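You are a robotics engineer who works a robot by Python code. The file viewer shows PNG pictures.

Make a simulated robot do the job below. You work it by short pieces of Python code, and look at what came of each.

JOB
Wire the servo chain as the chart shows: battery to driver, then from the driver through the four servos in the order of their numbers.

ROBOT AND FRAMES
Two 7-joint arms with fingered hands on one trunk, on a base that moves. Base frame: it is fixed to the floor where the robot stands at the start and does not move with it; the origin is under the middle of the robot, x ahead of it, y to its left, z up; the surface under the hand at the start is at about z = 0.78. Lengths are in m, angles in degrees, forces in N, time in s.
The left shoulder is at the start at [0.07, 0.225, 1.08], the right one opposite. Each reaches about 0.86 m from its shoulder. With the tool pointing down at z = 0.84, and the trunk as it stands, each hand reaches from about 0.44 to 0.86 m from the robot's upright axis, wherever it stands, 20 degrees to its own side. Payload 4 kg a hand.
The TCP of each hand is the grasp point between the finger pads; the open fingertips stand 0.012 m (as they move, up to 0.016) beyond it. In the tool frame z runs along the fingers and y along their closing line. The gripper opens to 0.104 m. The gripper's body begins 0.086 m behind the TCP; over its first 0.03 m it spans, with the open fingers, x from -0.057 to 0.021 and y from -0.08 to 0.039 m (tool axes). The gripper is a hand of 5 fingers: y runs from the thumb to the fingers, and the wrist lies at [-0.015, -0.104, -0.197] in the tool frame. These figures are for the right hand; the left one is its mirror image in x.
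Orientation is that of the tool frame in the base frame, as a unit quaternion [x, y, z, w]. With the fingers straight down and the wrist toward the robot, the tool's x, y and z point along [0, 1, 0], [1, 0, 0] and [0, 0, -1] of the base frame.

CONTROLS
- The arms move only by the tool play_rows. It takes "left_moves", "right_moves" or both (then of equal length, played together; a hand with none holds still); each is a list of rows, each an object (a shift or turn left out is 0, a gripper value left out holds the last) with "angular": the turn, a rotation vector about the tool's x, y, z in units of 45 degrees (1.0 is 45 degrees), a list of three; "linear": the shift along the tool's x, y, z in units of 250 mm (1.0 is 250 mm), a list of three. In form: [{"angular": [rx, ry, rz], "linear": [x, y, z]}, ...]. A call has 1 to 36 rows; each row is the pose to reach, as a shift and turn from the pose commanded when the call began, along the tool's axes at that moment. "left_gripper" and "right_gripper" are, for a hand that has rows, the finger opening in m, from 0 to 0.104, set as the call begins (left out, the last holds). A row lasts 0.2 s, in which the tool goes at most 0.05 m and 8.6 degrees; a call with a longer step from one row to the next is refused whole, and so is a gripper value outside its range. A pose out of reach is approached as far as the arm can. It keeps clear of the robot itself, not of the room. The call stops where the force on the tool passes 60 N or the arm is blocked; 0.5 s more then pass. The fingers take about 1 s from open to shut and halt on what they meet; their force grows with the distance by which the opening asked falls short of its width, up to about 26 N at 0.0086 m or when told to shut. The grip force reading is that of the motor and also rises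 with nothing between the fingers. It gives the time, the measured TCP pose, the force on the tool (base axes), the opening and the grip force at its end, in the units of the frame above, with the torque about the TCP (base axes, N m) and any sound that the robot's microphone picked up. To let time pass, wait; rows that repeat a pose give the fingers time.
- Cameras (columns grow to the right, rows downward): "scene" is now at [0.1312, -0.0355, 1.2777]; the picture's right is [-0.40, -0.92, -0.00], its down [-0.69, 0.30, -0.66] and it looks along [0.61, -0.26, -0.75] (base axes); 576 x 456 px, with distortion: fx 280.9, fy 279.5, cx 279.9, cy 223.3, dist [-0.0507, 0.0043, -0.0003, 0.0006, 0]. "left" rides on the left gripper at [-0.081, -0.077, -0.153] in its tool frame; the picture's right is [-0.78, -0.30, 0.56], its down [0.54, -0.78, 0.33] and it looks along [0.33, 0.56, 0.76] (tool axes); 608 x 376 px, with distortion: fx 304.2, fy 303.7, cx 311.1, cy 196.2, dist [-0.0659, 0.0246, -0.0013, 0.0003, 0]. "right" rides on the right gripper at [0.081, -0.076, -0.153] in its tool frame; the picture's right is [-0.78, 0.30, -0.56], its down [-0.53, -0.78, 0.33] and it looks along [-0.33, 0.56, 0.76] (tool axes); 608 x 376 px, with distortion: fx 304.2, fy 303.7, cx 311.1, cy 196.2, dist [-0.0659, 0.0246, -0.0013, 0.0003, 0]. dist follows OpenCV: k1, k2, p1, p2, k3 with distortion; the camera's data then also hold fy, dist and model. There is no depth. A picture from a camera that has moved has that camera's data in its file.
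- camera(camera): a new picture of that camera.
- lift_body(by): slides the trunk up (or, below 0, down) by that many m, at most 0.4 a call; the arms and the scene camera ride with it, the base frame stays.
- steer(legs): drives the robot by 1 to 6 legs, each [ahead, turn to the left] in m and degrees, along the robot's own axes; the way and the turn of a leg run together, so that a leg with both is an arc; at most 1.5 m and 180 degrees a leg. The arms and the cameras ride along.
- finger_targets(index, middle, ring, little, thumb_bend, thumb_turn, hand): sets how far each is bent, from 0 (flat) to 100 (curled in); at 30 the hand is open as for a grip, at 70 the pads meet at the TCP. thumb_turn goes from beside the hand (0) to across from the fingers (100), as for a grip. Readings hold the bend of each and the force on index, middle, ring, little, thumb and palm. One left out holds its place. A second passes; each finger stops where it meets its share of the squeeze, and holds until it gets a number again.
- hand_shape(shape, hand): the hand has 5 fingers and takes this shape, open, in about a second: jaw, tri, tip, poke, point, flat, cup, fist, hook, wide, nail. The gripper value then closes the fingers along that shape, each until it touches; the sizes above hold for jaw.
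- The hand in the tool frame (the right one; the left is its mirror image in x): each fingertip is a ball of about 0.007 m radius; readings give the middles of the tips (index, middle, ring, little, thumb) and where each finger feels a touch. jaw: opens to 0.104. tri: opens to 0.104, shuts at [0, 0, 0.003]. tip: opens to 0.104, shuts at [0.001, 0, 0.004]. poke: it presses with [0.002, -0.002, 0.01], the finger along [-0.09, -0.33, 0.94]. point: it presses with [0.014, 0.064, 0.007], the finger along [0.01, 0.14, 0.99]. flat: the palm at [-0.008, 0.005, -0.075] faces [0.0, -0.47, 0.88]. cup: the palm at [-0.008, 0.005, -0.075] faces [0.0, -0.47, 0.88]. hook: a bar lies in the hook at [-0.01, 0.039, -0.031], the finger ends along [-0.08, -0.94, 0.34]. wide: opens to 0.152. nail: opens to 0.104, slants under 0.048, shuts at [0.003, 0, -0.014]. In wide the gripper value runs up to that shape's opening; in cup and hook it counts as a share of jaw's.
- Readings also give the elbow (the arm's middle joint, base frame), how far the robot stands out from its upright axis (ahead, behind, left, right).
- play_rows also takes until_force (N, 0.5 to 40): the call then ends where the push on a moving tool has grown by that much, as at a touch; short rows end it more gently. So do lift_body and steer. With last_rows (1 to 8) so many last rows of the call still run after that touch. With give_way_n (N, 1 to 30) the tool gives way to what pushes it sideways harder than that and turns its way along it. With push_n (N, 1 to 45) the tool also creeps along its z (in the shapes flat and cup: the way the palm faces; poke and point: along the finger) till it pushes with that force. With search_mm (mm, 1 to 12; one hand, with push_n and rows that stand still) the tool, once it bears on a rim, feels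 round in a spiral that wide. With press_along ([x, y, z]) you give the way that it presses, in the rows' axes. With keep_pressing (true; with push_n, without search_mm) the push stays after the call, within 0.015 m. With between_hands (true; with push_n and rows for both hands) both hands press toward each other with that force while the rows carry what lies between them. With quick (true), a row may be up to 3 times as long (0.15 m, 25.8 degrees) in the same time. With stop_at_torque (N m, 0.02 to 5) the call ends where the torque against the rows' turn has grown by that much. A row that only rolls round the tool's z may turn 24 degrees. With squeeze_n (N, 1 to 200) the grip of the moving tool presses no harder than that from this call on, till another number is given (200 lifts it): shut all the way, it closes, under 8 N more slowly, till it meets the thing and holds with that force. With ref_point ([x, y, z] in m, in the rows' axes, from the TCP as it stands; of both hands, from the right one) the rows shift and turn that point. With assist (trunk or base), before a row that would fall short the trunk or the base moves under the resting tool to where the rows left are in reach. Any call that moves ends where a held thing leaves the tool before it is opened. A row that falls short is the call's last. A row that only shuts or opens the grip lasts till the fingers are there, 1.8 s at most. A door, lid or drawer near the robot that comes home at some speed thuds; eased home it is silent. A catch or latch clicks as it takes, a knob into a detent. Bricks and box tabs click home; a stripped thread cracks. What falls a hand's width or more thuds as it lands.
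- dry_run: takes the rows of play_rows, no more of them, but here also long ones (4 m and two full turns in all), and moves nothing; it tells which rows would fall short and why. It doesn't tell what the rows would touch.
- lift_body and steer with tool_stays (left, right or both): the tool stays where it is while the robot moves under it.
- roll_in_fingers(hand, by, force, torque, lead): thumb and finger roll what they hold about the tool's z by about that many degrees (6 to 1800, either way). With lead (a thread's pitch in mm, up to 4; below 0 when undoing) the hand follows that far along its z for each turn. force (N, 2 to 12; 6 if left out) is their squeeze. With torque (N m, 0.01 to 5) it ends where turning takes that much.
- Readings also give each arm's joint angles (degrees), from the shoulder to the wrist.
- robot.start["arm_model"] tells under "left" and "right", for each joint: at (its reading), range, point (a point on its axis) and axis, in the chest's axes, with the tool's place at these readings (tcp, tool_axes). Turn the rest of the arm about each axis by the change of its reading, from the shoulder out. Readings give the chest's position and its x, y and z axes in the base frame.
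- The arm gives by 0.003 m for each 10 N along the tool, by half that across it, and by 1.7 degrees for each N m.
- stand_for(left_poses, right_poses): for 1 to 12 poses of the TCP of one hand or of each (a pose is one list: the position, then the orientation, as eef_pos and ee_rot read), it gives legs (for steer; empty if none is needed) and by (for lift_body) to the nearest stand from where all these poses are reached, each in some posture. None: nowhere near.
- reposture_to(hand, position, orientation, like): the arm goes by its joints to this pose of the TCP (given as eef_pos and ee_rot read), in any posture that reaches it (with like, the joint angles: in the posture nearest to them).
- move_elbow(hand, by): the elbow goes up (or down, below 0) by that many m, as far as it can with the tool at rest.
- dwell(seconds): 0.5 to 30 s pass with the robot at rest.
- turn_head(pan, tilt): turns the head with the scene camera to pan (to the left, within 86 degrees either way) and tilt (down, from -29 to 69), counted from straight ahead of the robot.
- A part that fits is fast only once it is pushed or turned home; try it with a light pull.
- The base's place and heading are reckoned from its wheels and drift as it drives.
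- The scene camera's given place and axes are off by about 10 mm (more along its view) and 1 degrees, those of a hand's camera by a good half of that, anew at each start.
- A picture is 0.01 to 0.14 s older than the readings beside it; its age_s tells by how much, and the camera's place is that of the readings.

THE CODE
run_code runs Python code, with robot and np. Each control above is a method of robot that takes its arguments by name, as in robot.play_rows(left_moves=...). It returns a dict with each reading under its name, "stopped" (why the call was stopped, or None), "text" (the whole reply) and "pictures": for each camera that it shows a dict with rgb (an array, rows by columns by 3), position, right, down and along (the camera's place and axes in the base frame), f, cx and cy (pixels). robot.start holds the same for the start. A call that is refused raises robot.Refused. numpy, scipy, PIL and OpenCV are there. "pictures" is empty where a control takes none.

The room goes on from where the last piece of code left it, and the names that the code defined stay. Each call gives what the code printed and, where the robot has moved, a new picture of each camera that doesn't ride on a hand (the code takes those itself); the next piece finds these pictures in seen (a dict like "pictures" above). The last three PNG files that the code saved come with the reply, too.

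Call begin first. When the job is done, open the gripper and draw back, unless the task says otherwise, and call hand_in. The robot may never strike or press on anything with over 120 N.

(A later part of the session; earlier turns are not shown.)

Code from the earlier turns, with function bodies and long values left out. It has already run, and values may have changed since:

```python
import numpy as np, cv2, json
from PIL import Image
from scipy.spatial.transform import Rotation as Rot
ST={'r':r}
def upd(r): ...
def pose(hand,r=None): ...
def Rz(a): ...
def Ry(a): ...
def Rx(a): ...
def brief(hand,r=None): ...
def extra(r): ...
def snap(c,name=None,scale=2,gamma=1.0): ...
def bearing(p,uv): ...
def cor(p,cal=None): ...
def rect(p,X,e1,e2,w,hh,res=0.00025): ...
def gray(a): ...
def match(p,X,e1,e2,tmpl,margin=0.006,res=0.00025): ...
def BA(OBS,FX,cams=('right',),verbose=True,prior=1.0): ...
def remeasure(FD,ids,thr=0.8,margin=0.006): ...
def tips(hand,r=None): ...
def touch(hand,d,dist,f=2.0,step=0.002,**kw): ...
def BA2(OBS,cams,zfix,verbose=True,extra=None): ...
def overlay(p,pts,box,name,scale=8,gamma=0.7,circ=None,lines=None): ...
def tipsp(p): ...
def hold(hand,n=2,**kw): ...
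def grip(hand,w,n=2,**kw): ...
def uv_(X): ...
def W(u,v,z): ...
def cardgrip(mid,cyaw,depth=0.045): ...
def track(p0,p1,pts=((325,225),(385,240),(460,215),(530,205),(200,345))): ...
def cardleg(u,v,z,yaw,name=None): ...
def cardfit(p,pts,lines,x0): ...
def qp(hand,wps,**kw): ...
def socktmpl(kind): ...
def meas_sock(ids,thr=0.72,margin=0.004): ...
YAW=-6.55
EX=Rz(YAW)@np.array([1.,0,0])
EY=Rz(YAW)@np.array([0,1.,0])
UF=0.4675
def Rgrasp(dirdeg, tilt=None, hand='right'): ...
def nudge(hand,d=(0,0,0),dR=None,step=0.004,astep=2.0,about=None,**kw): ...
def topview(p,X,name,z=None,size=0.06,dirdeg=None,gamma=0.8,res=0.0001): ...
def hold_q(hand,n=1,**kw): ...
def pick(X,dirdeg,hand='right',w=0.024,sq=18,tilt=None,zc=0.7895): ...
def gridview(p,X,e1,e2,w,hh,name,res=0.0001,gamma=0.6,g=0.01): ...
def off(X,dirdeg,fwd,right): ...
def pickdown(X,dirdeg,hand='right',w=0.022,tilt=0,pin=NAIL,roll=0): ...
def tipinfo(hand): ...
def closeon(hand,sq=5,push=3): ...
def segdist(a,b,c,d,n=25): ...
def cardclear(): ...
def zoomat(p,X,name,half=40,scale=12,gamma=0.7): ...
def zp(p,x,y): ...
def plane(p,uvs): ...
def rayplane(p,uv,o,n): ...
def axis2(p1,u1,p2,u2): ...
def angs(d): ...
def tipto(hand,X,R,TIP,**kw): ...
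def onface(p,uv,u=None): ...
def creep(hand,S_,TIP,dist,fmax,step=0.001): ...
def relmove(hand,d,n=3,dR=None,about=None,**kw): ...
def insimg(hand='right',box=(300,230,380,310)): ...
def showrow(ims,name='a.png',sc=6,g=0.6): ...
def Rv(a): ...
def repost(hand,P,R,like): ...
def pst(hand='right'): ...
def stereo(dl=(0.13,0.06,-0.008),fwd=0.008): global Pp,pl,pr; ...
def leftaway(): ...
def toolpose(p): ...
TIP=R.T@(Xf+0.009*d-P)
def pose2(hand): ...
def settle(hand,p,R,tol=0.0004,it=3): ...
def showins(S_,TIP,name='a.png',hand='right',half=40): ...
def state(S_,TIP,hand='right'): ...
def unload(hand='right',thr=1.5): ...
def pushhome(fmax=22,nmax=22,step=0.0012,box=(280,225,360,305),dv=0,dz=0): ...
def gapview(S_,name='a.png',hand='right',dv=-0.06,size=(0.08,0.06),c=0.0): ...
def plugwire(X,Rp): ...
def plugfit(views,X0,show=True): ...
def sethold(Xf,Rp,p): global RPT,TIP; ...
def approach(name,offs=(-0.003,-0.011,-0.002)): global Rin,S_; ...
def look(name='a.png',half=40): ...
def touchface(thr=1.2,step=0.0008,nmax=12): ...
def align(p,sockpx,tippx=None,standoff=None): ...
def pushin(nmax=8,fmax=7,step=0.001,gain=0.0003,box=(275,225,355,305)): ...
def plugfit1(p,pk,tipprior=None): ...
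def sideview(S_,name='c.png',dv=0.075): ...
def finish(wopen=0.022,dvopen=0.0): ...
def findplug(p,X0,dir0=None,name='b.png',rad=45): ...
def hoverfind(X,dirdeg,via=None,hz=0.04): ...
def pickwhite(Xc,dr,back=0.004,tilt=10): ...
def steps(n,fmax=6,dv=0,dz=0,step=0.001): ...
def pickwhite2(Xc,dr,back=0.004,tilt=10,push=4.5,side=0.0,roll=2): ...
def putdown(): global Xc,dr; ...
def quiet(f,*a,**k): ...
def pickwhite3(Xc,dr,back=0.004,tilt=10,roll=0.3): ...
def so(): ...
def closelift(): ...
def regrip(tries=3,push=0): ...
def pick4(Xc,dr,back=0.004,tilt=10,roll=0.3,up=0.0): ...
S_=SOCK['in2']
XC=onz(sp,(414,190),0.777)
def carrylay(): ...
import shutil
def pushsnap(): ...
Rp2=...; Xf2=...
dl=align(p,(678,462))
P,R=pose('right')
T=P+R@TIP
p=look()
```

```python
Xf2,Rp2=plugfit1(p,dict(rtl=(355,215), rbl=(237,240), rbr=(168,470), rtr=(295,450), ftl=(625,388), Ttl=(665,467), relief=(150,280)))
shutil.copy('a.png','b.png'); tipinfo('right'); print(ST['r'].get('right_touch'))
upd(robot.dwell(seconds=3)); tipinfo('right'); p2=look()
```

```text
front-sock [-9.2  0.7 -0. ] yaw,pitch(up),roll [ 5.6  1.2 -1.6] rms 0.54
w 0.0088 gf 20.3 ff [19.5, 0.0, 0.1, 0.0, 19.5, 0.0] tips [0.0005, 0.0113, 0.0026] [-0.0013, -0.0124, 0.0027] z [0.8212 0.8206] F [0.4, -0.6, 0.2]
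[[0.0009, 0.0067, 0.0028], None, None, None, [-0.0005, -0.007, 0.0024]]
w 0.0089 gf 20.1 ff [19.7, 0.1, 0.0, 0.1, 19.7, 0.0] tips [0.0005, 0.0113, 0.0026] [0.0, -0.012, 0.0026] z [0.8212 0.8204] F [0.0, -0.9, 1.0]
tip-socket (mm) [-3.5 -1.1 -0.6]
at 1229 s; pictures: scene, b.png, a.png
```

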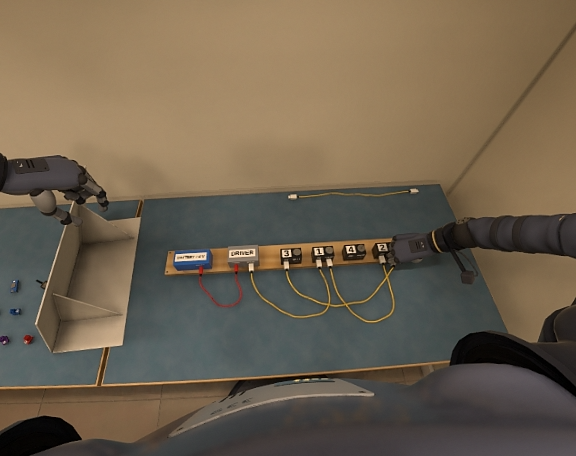

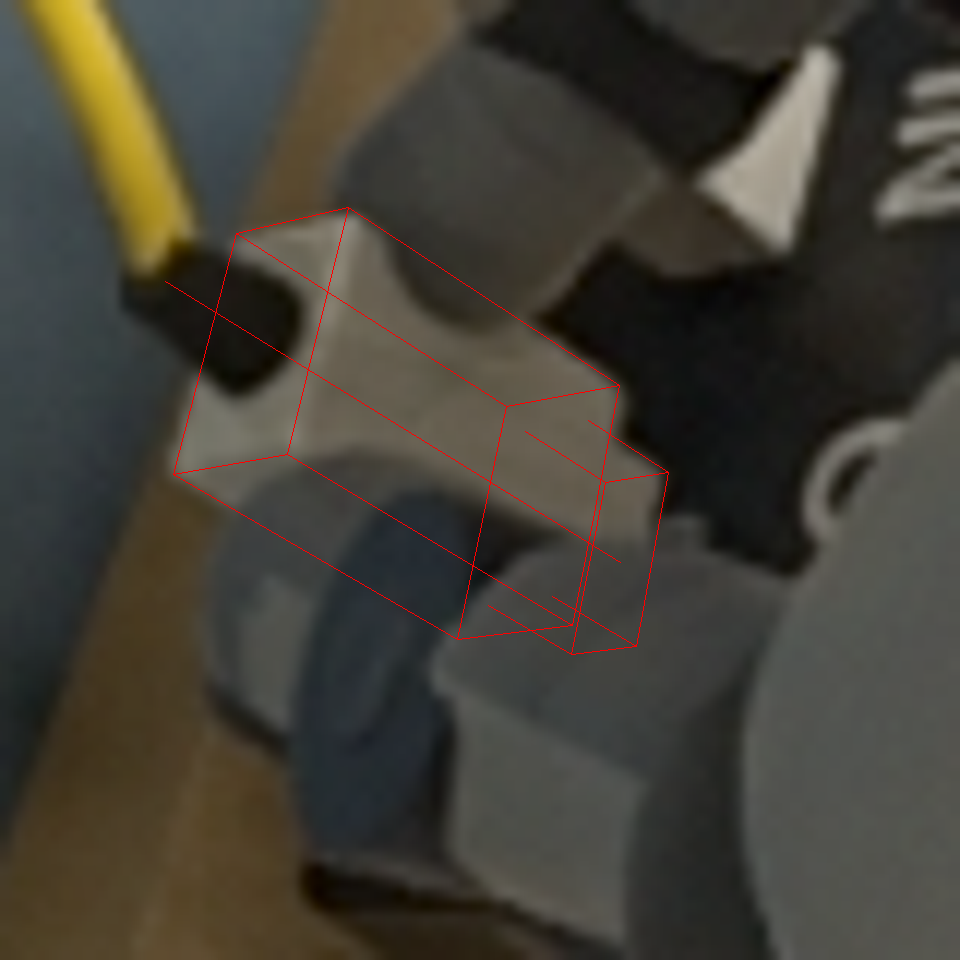

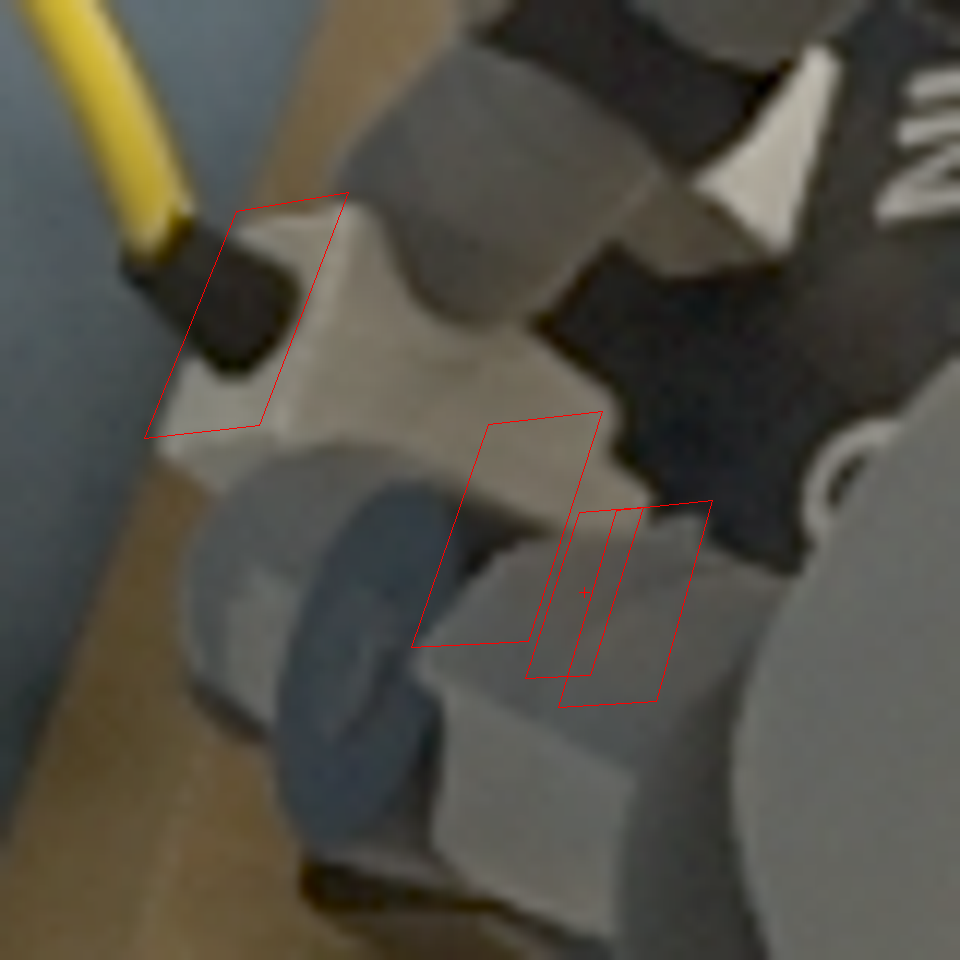

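```python
def watch(n=8,rows=5):
    ims=[]
    for k in range(n):
        r=hold_q('right',rows); q=snap('right'); x0,y0,sc=p2['z']
        ims.append(cv2.resize(q['rgb'][y0+10:y0+60,x0+8:x0+68],None,fx=5,fy=5,interpolation=cv2.INTER_CUBIC))
        print(round(r['time_s'],1),r['right_fingertips'][4],r['right_finger forces'][0],end=' | ')
    print(); return np.hstack(ims)
a=watch(6); hold_q('right',4,right_gripper=0.0,squeeze_n=24); b=watch(6); c=watch(6)
im=np.vstack([a,b,c]); im=(255*(im/255.)**0.6).astype(np.uint8)
for k in range(6): im[:,k*300+235]=[255,0,0]
for k in range(3): im[k*250+155]=[255,0,0]
Image.fromarray(im).save('a.png')
```

```text
1229.8 [0.0, -0.012, 0.0026] 19.7 | 1230.9 [0.0, -0.012, 0.0026] 19.7 | 1232.0 [-0.0037, -0.0107, 0.0031] 19.7 | 1233.3 [-0.0008, -0.0116, 0.0031] 18.8 | 1234.5 [0.0015, -0.0112, 0.0027] 18.2 | 1235.6 [0.0009, -0.0122, 0.0029] 18.7 | 
1237.6 [-0.0008, -0.0122, 0.0035] 23.3 | 1238.7 [-0.0008, -0.0122, 0.0035] 23.2 | 1239.8 [0.0011, -0.0121, 0.0025] 23.0 | 1241.1 [0.0003, -0.0118, 0.0026] 23.0 | 1242.2 [0.0003, -0.0118, 0.0026] 23.3 | 1243.3 [0.0003, -0.0118, 0.0026] 23.3 | 
1244.6 [0.0003, -0.0118, 0.0026] 23.2 | 1245.7 [0.0003, -0.0118, 0.0026] 22.9 | 1246.8 [0.0003, -0.0118, 0.0026] 22.9 | 1247.9 [0.0003, -0.0118, 0.0026] 22.9 | 1249.0 [0.0003, -0.0118, 0.0026] 22.8 | 1250.1 [0.0003, -0.0118, 0.0026] 22.9 |
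at 1250 s; pictures: scene, a.png
```

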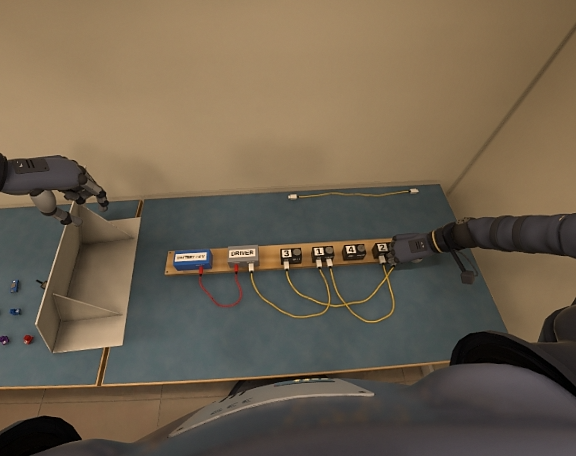

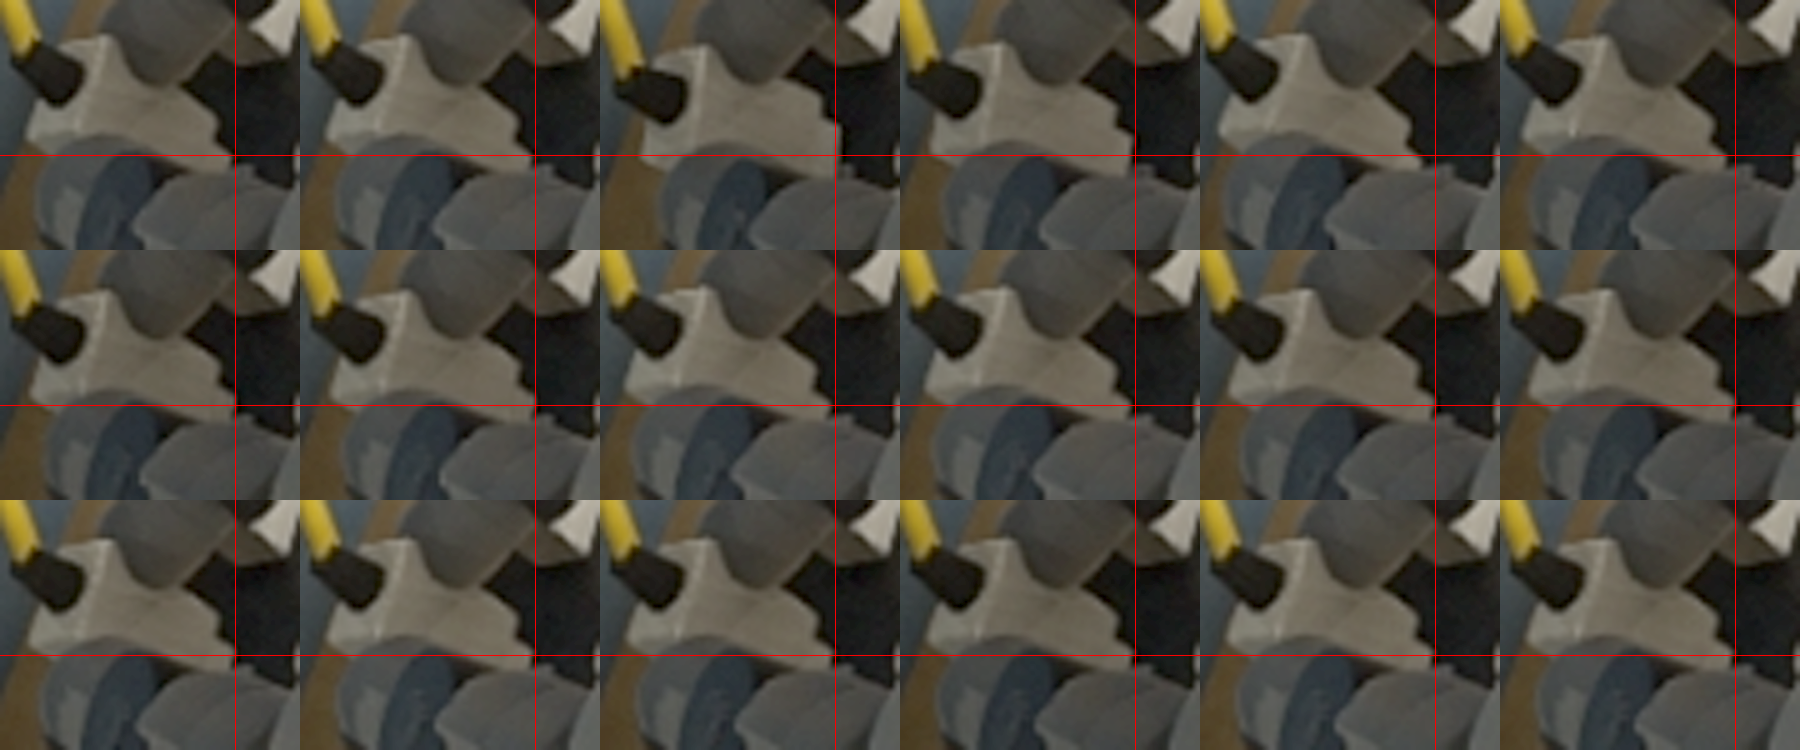

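```python
relmove('right',W(0,-0.006,0),n=4); hold_q('right',3); p=look()
```

```text
tip-socket (mm) [-4.  -6.6  0.3]
at 1252 s; pictures: scene, a.png
```

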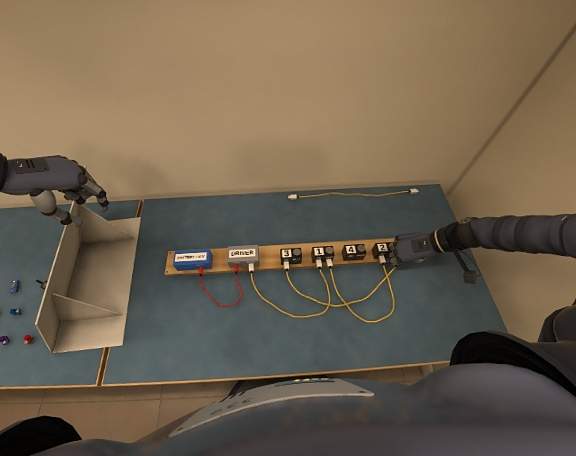

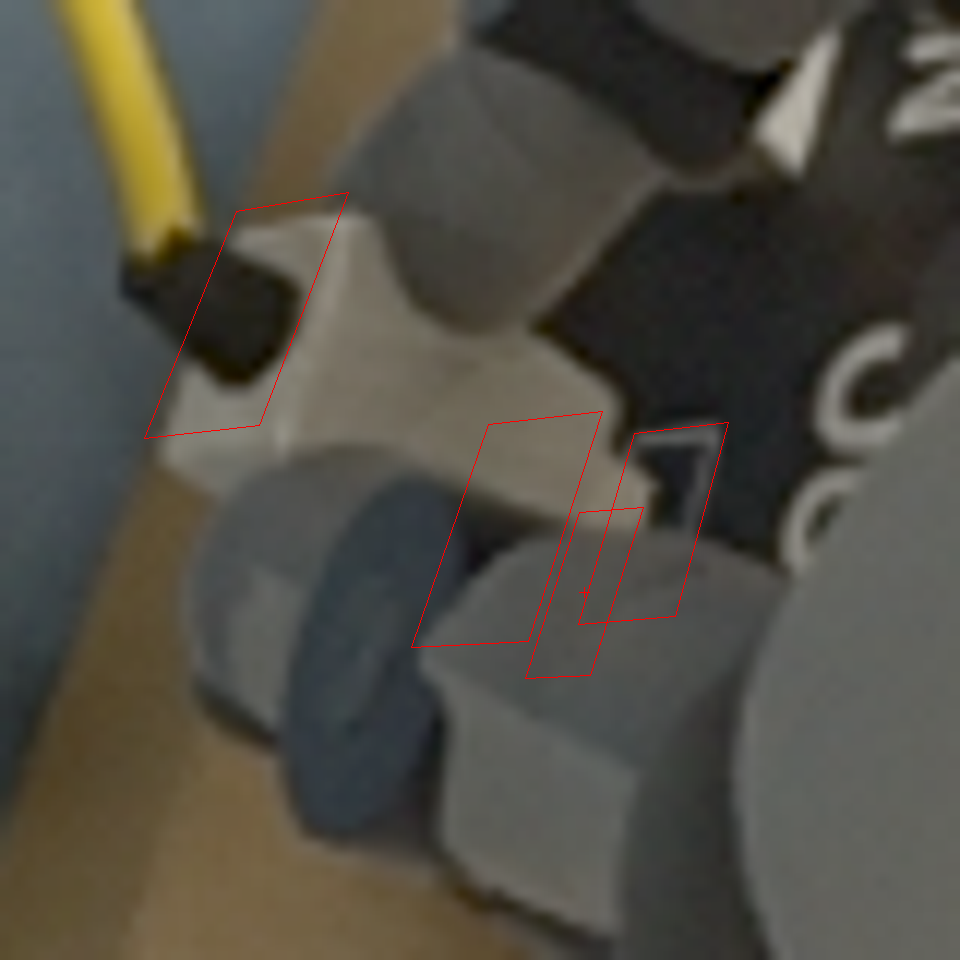

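```python
Xf2,Rp2=plugfit1(p,dict(rtl=(352,212), rbl=(233,235), rbr=(157,462), rtr=(283,447), ftl=(622,398), Ttl=(660,483), relief=(148,265)))
sethold(Xf2,Rp2,p)
P,R=toolpose(p); T=P+R@TIP; so_=UF-T@EX; print('standoff',so_)
Xt=onface(p,zp(p,660,483),T@EX); Xs=onface(p,zp(p,705,447),UF); dl=uv_(Xs-Xt); print((dl*1000).round(1))
e=Rot.from_matrix(Rz(-YAW)@Rp2).as_euler('ZYX',degrees=True); print(e)
P,R=pose('right'); T=P+R@TIP
relmove('right',W(0,dl[1]-0.0002,dl[2]),dR=Rz(-e[0]),about=T,n=4); hold_q('right',3); state(S_,TIP); p=look()
```

```text
front-sock [-10.4  -5.8   1.2] yaw,pitch(up),roll [ 3.3  1.3 -0.9] rms 0.48
TIP [-0.0199  0.0004  0.0094]
standoff 0.003420207143581766
[ 3.4  4.3 -0.7]
[ 3.3425 -1.2814 -0.8887]
tip-sock [-4.7 -2.2  0.1] F [-0.  -0.1  0. ] ff [22.9, 0.1, 0.1, 0.0, 22.9, 0.1] w 0.0082
tip-socket (mm) [-4.7 -2.2  0.1]
at 1253 s; pictures: scene, a.png
```

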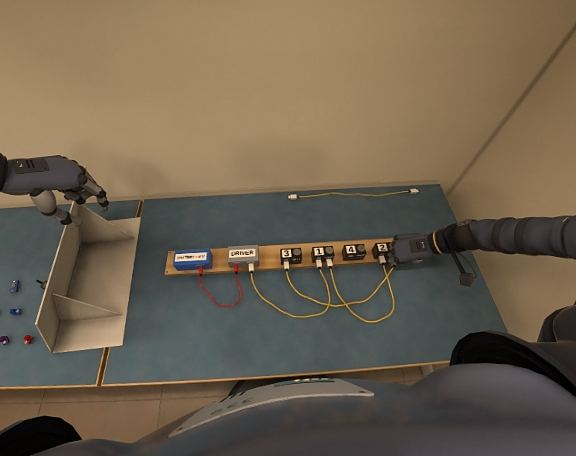

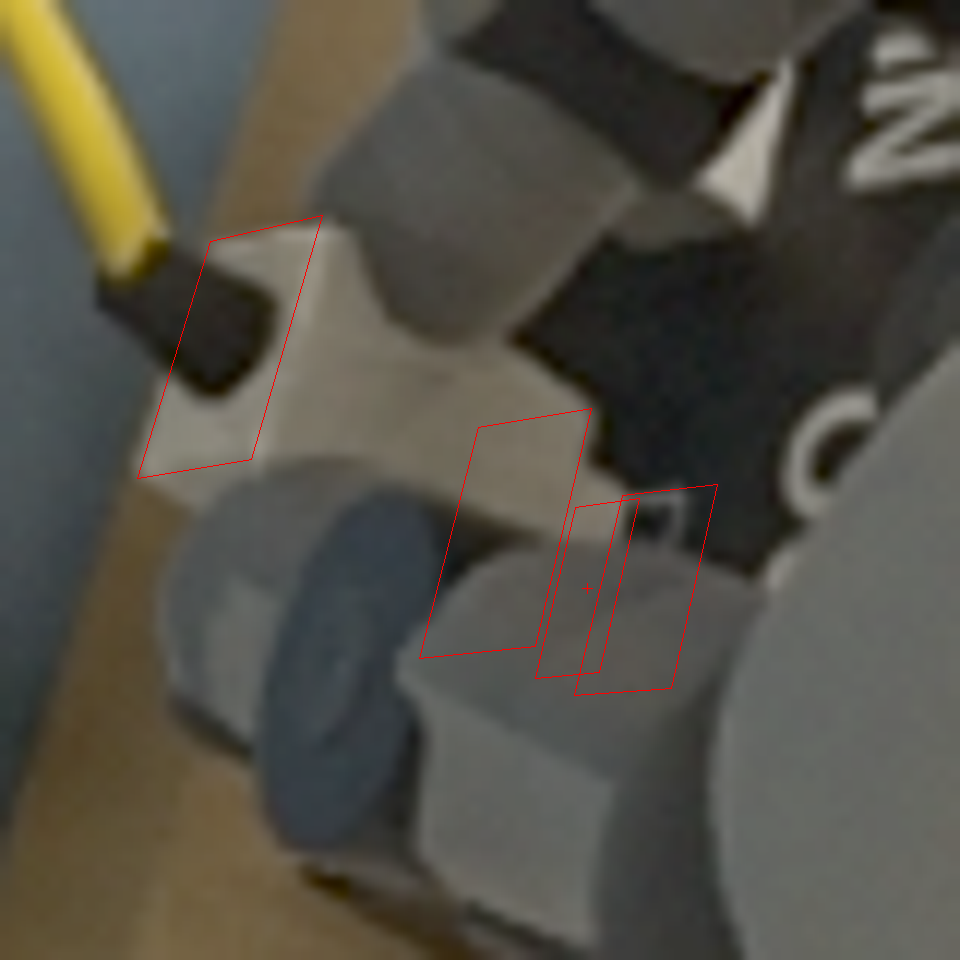

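```python
relmove('right',W(0,0.0005,0)); steps(8,fmax=3); p=look()
```

```text
tip-sock [-2.7 -1.1  0.5] F [-0.2 -0.4 -0.3] ff [23.0, 0.0, 0.1, 0.1, 22.9, 0.0] w 0.0082
tip-sock [-1.2 -0.   0.5] F [-0.6  0.1  0.5] ff [23.0, 0.1, 0.0, 0.1, 23.0, 0.0] w 0.0082
tip-sock [-0.1 -1.6  0.8] F [-1.4  0.1  0.5] ff [23.2, 0.0, 0.1, 0.0, 23.0, 0.0] w 0.0083
tip-sock [ 0.5 -0.9 -0.7] F [-1.8  0.3  0.9] ff [23.2, 0.0, 0.1, 0.0, 23.2, 0.0] w 0.0083
tip-sock [ 0.3 -1.2  0.2] F [-3.3  0.4  0.6] ff [23.4, 0.0, 0.1, 0.0, 23.3, 0.0] w 0.0083
tip-socket (mm) [ 0.3 -1.2  0.2]
at 1259 s; pictures: scene, a.png
```

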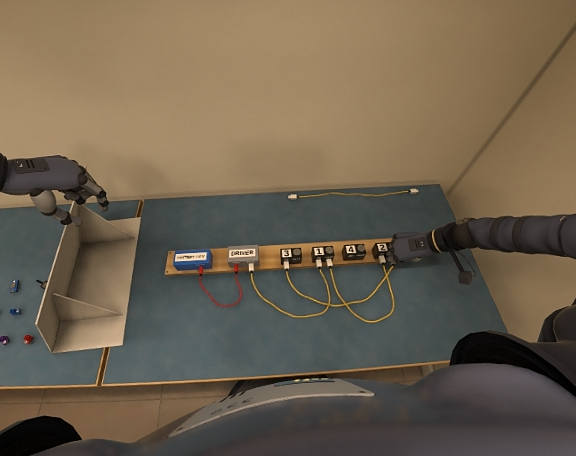

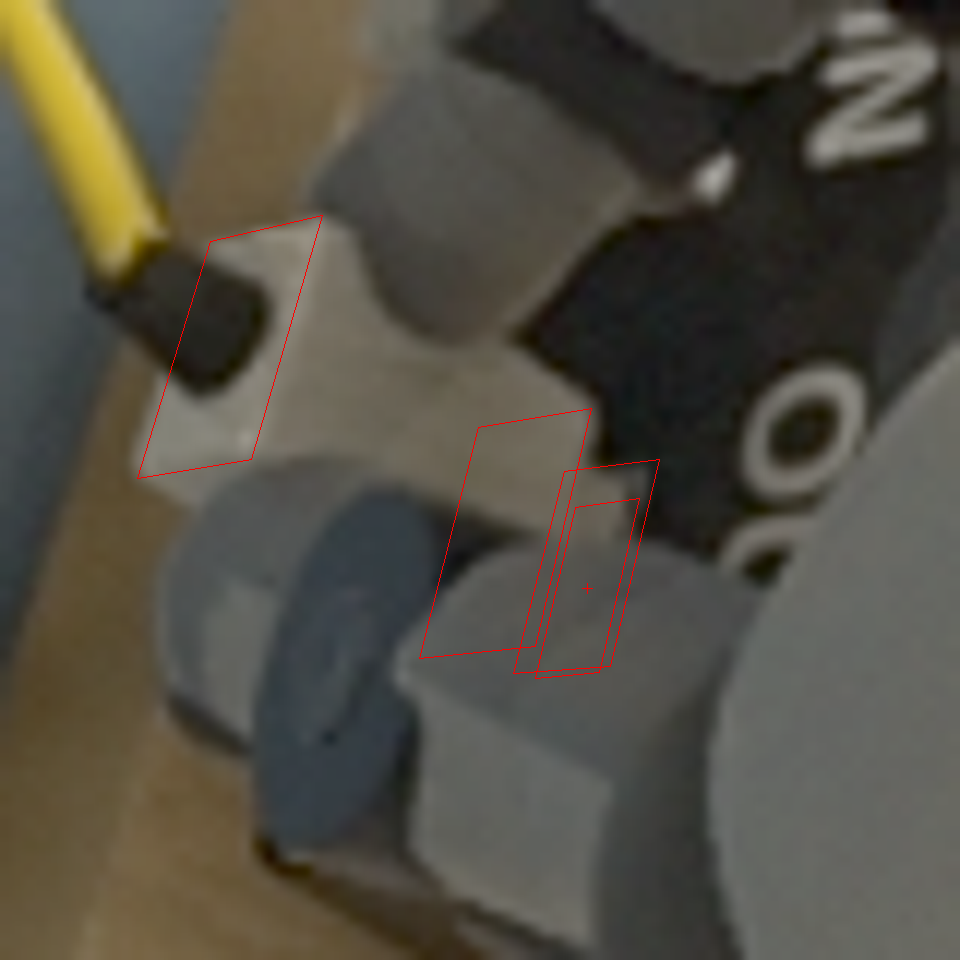

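```python
h=steps(6,fmax=6.5,dz=-0.0001); p=look()
```

```text
tip-sock [ 0.6 -1.   0.4] F [-3.7 -0.4  1.4] ff [23.3, 0.0, 0.0, 0.0, 23.4, 0.1] w 0.0083
tip-sock [ 2.  -0.1 -0.2] F [-5.2 -0.1  1. ] ff [23.0, 0.0, 0.1, 0.1, 23.4, 0.0] w 0.0083
tip-sock [ 2.1  0.7 -0.3] F [-5.7 -0.1  1.8] ff [23.2, 0.0, 0.1, 0.0, 23.9, 0.0] w 0.0083
tip-sock [3.4 0.7 0.2] F [-6.8 -0.2  1.8] ff [23.3, 0.0, 0.1, 0.0, 23.9, 0.0] w 0.0083
tip-socket (mm) [3.4 0.7 0.2]
at 1262 s; pictures: scene, a.png
```

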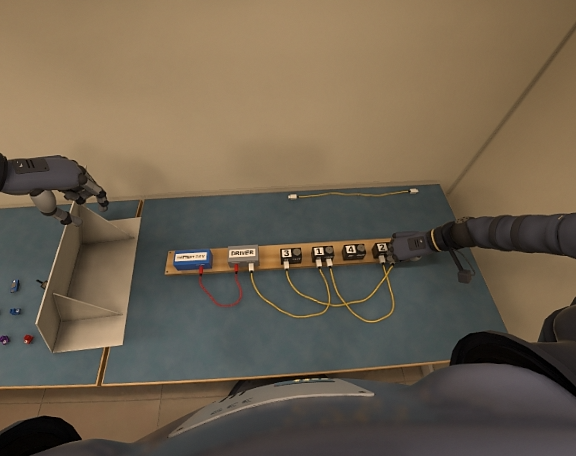

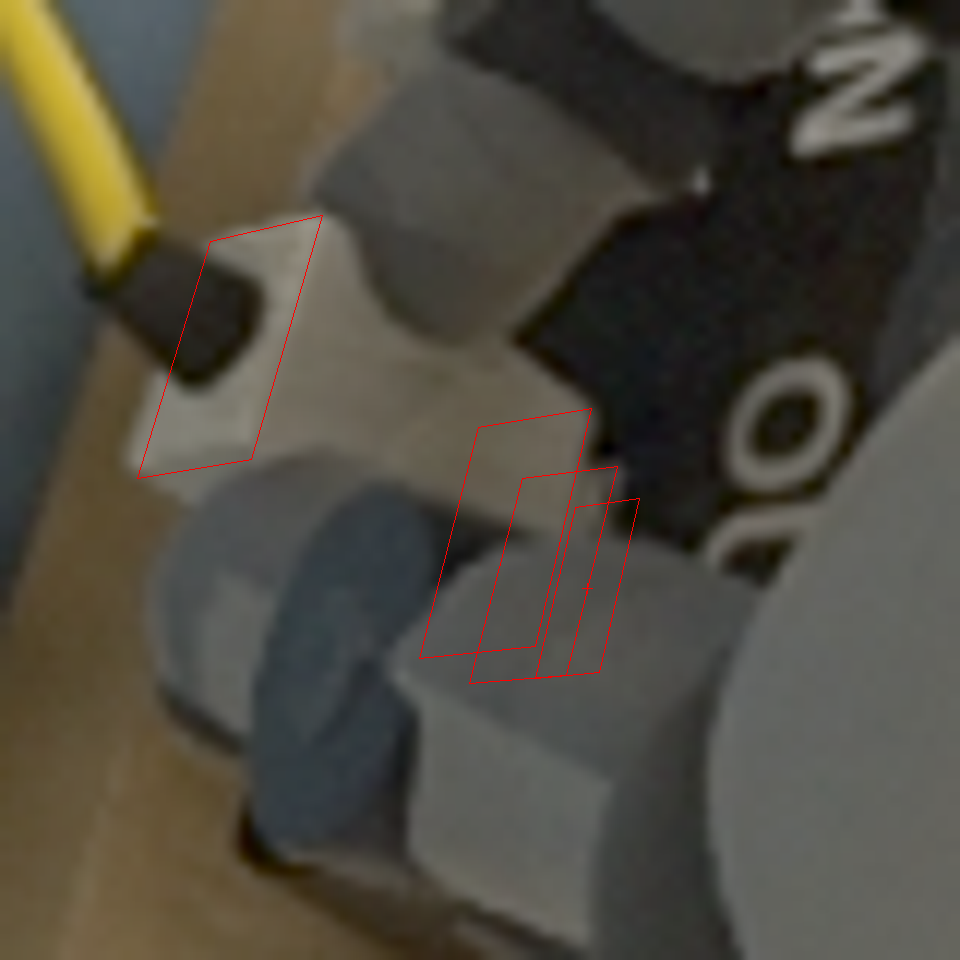

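```python
h=steps(8,fmax=13,dz=-0.0001); print(h); p=look()
```

```text
tip-sock [ 2.5 -0.3 -0.1] F [-7.2 -0.7  2. ] ff [23.3, 0.1, 0.0, 0.1, 24.2, 0.0] w 0.0083
tip-sock [ 2.9 -0.3 -0.5] F [-8.3 -0.5  2.4] ff [23.6, 0.1, 0.1, 0.0, 24.2, 0.1] w 0.0083
tip-sock [ 3.1 -0.5 -0.5] F [-9.4 -0.3  2.3] ff [23.5, 0.1, 0.1, 0.0, 24.2, 0.0] w 0.0083
tip-sock [ 5.1 -0.9 -1.4] F [-10.3   0.3   3. ] ff [24.2, 0.1, 0.0, 0.0, 24.2, 0.0] w 0.0083
tip-sock [ 5.4 -0.8 -1.7] F [-11.2   0.1   3.3] ff [24.2, 0.0, 0.1, 0.0, 24.4, 0.0] w 0.0083
['heard: snap']
tip-sock [ 6.  -1.4  1.2] F [-8.1 -0.2  2.6] ff [24.8, 0.0, 0.0, 0.1, 24.7, 0.0] w 0.0088
True
tip-socket (mm) [ 6.  -1.4  1.2]
at 1268 s; pictures: scene, a.png
```

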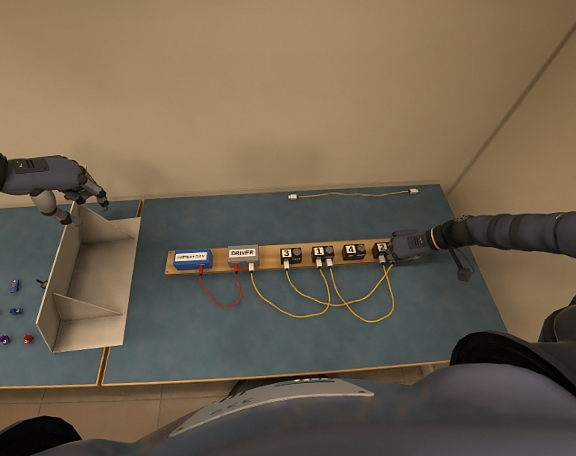

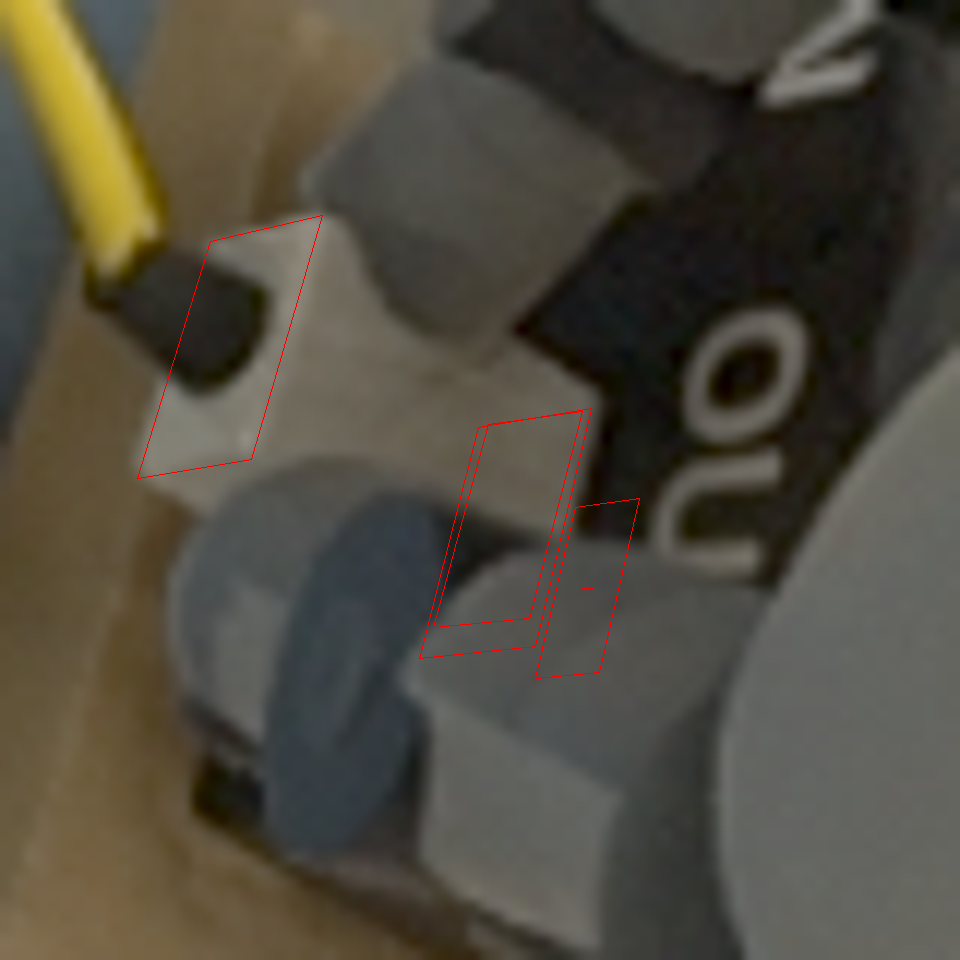

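```python
finish(wopen=0.017,dvopen=-0.001)
p,_=gapview(S_,c=0.015,size=(0.10,0.07)); brief('right'); so()
```

```text
pressed [-12.8   0.2   4.5]
unloaded 9 [ 0.3 -0.7  2.1] [23.1, 0.0, 0.0, 0.0, 23.8, 0.0]
pull [ 2.9 -1.1  2.3] [22.9, 0.0, 0.0, 0.0, 23.8, 0.0]
w 0.0209 gf 0.1 ff [0.5, 0.1, 0.0, 0.0, 0.1, 0.0] tips [0.0009, 0.0145, 0.0031] [-0.0011, -0.0152, 0.0027] z [0.8197 0.8194] F [0.1, 0.5, -0.2]
right t 1284.0 pos [0.5099, -0.4707, 0.8787] rot [0.436, 0.9, 0.0, 0.002] F [-1.2, -0.7, 0.5] T [0.0, -0.02, -0.02] w 0.0165 gf 0.0 ff [0.1, 0.1, 0.1, 0.0, 0.0, 0.1] q [66.6, 61.7, -117.6, 60.8, -11.2, 28.0, 83.6] elb [0.2236, -0.5085, 1.2986] chest 1.3763 stopped None
stands out [0.566, 0.27, 0.615, 0.606] elbow [ 0.2801 -0.4797  1.2986]
at 1284 s; pictures: scene, a.png
```

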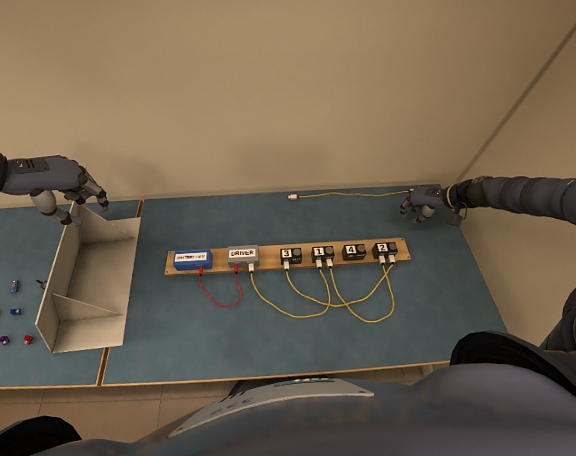

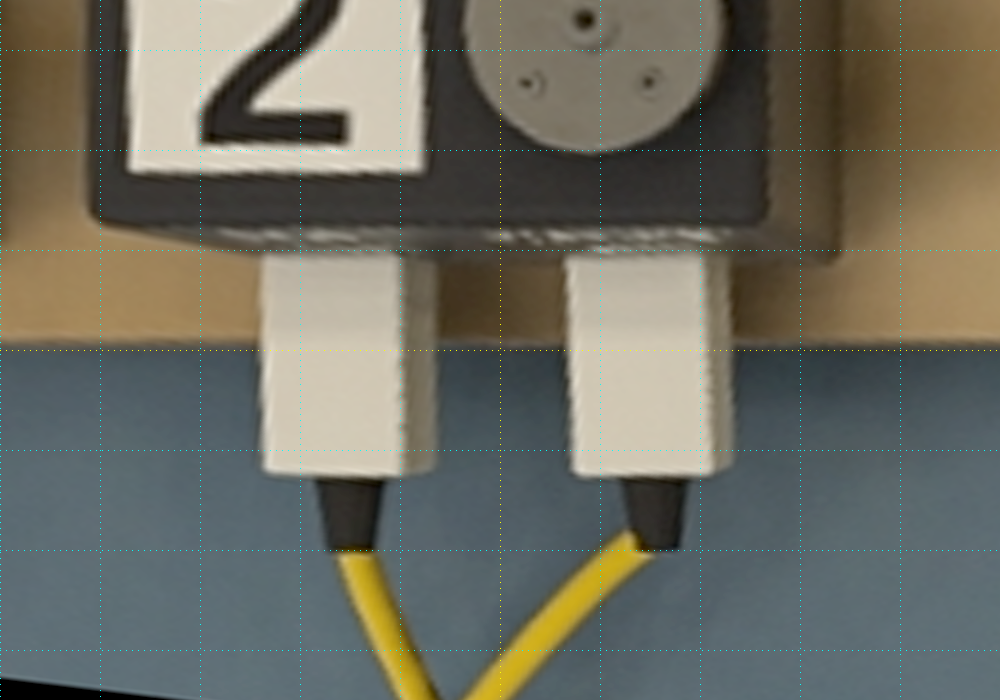

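```python
Rg=Rgrasp(-96,10)
qp('right',[(W(0.58,-0.42,0.92),Rgrasp(-40,10)),(W(0.63,-0.50,0.86),Rgrasp(-75,10))],grip=0.06); hold_q('right',3); brief('right')
p=snap('right','a.png'); XcC,drC=findplug(p,XC,-96)
gridview(p,W(0.72,-0.48,0.782),-EY,-EX,0.18,0.12,'c.png',gamma=0.7);
```

```text
right t 1286.9 pos [0.5688, -0.5654, 0.8595] rot [0.605, 0.792, -0.052, 0.066] F [0.0, -0.1, 0.5] T [0.02, -0.01, -0.01] w 0.0595 gf 0.1 ff [0.1, 0.0, 0.0, 0.0, 0.0, 0.1] q [60.7, 52.3, -115.4, 39.2, -5.2, 18.0, 92.3] elb [0.2554, -0.4758, 1.2626] chest 1.3763 stopped None
centre [ 0.7753 -0.4951  0.    ] dir -33.1 cost 0.163
at 1287 s; pictures: scene, a.png, b.png, c.png
```

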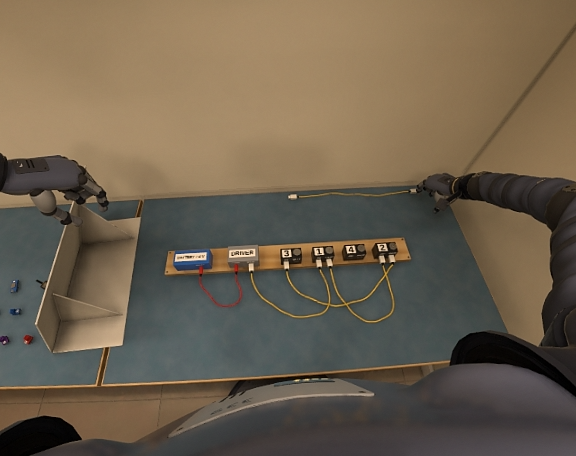

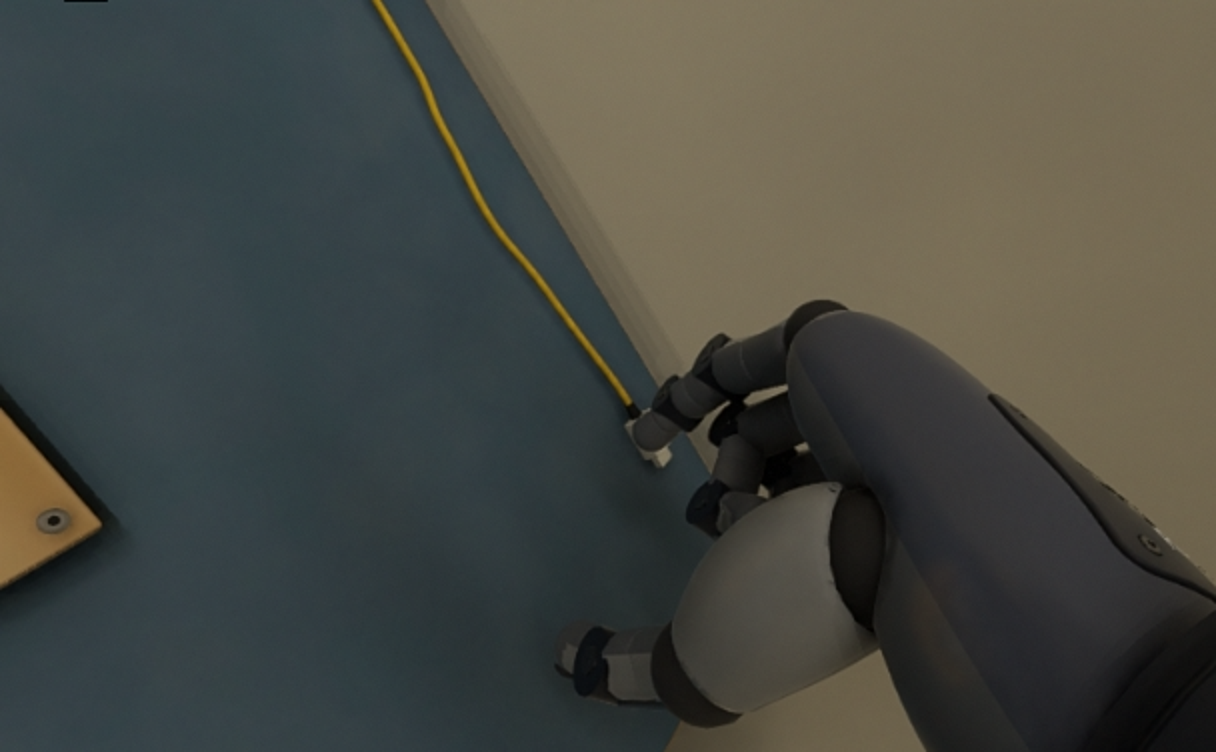

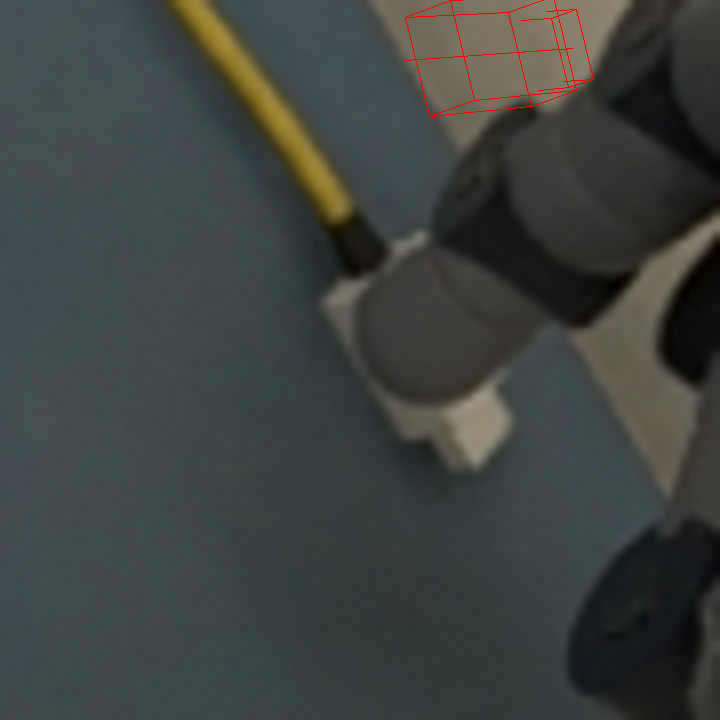

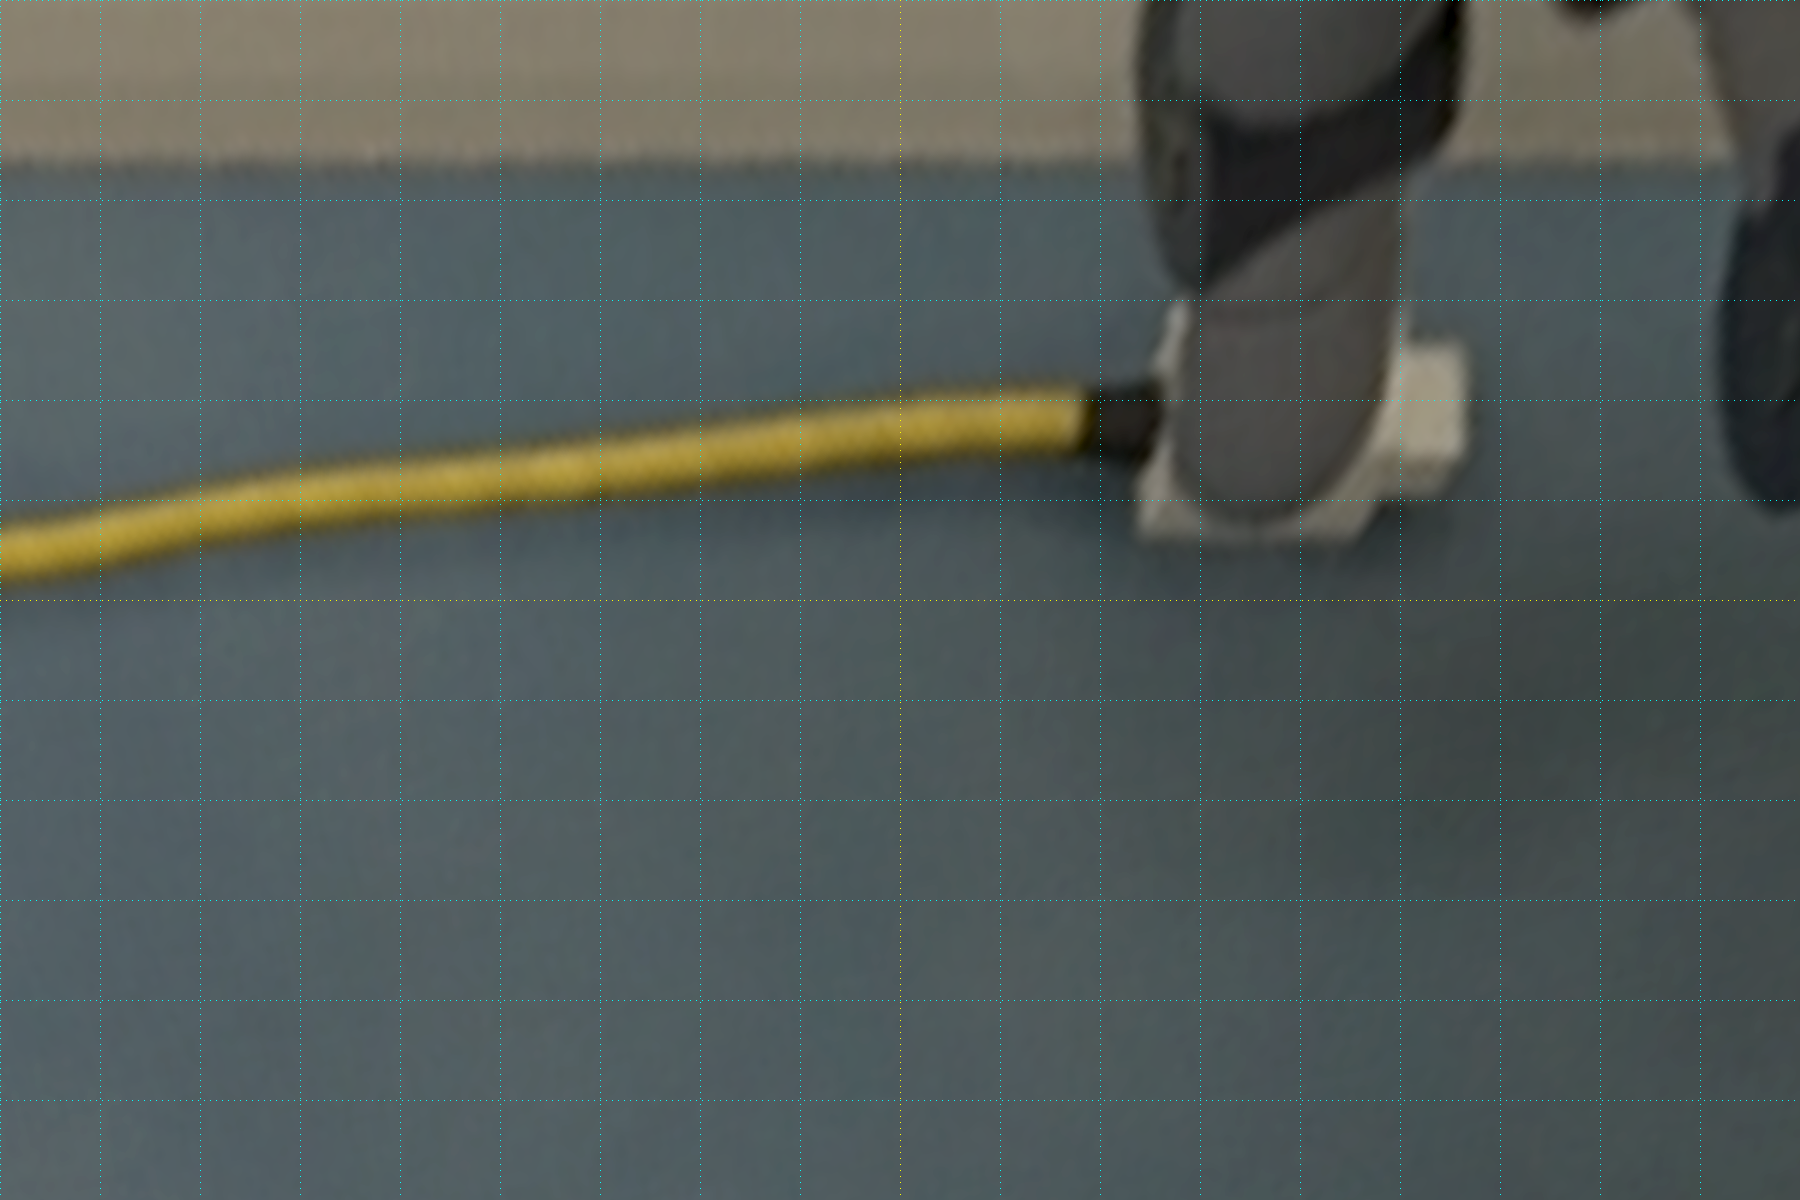

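```python
qp('right',[(W(0.50,-0.40,0.98),Rgrasp(-80,10))]); hold_q('right',3)
pA=snap('right','a.png'); sp=snap('scene','b.png')
```

```text
at 1290 s; pictures: scene, a.png, b.png
```

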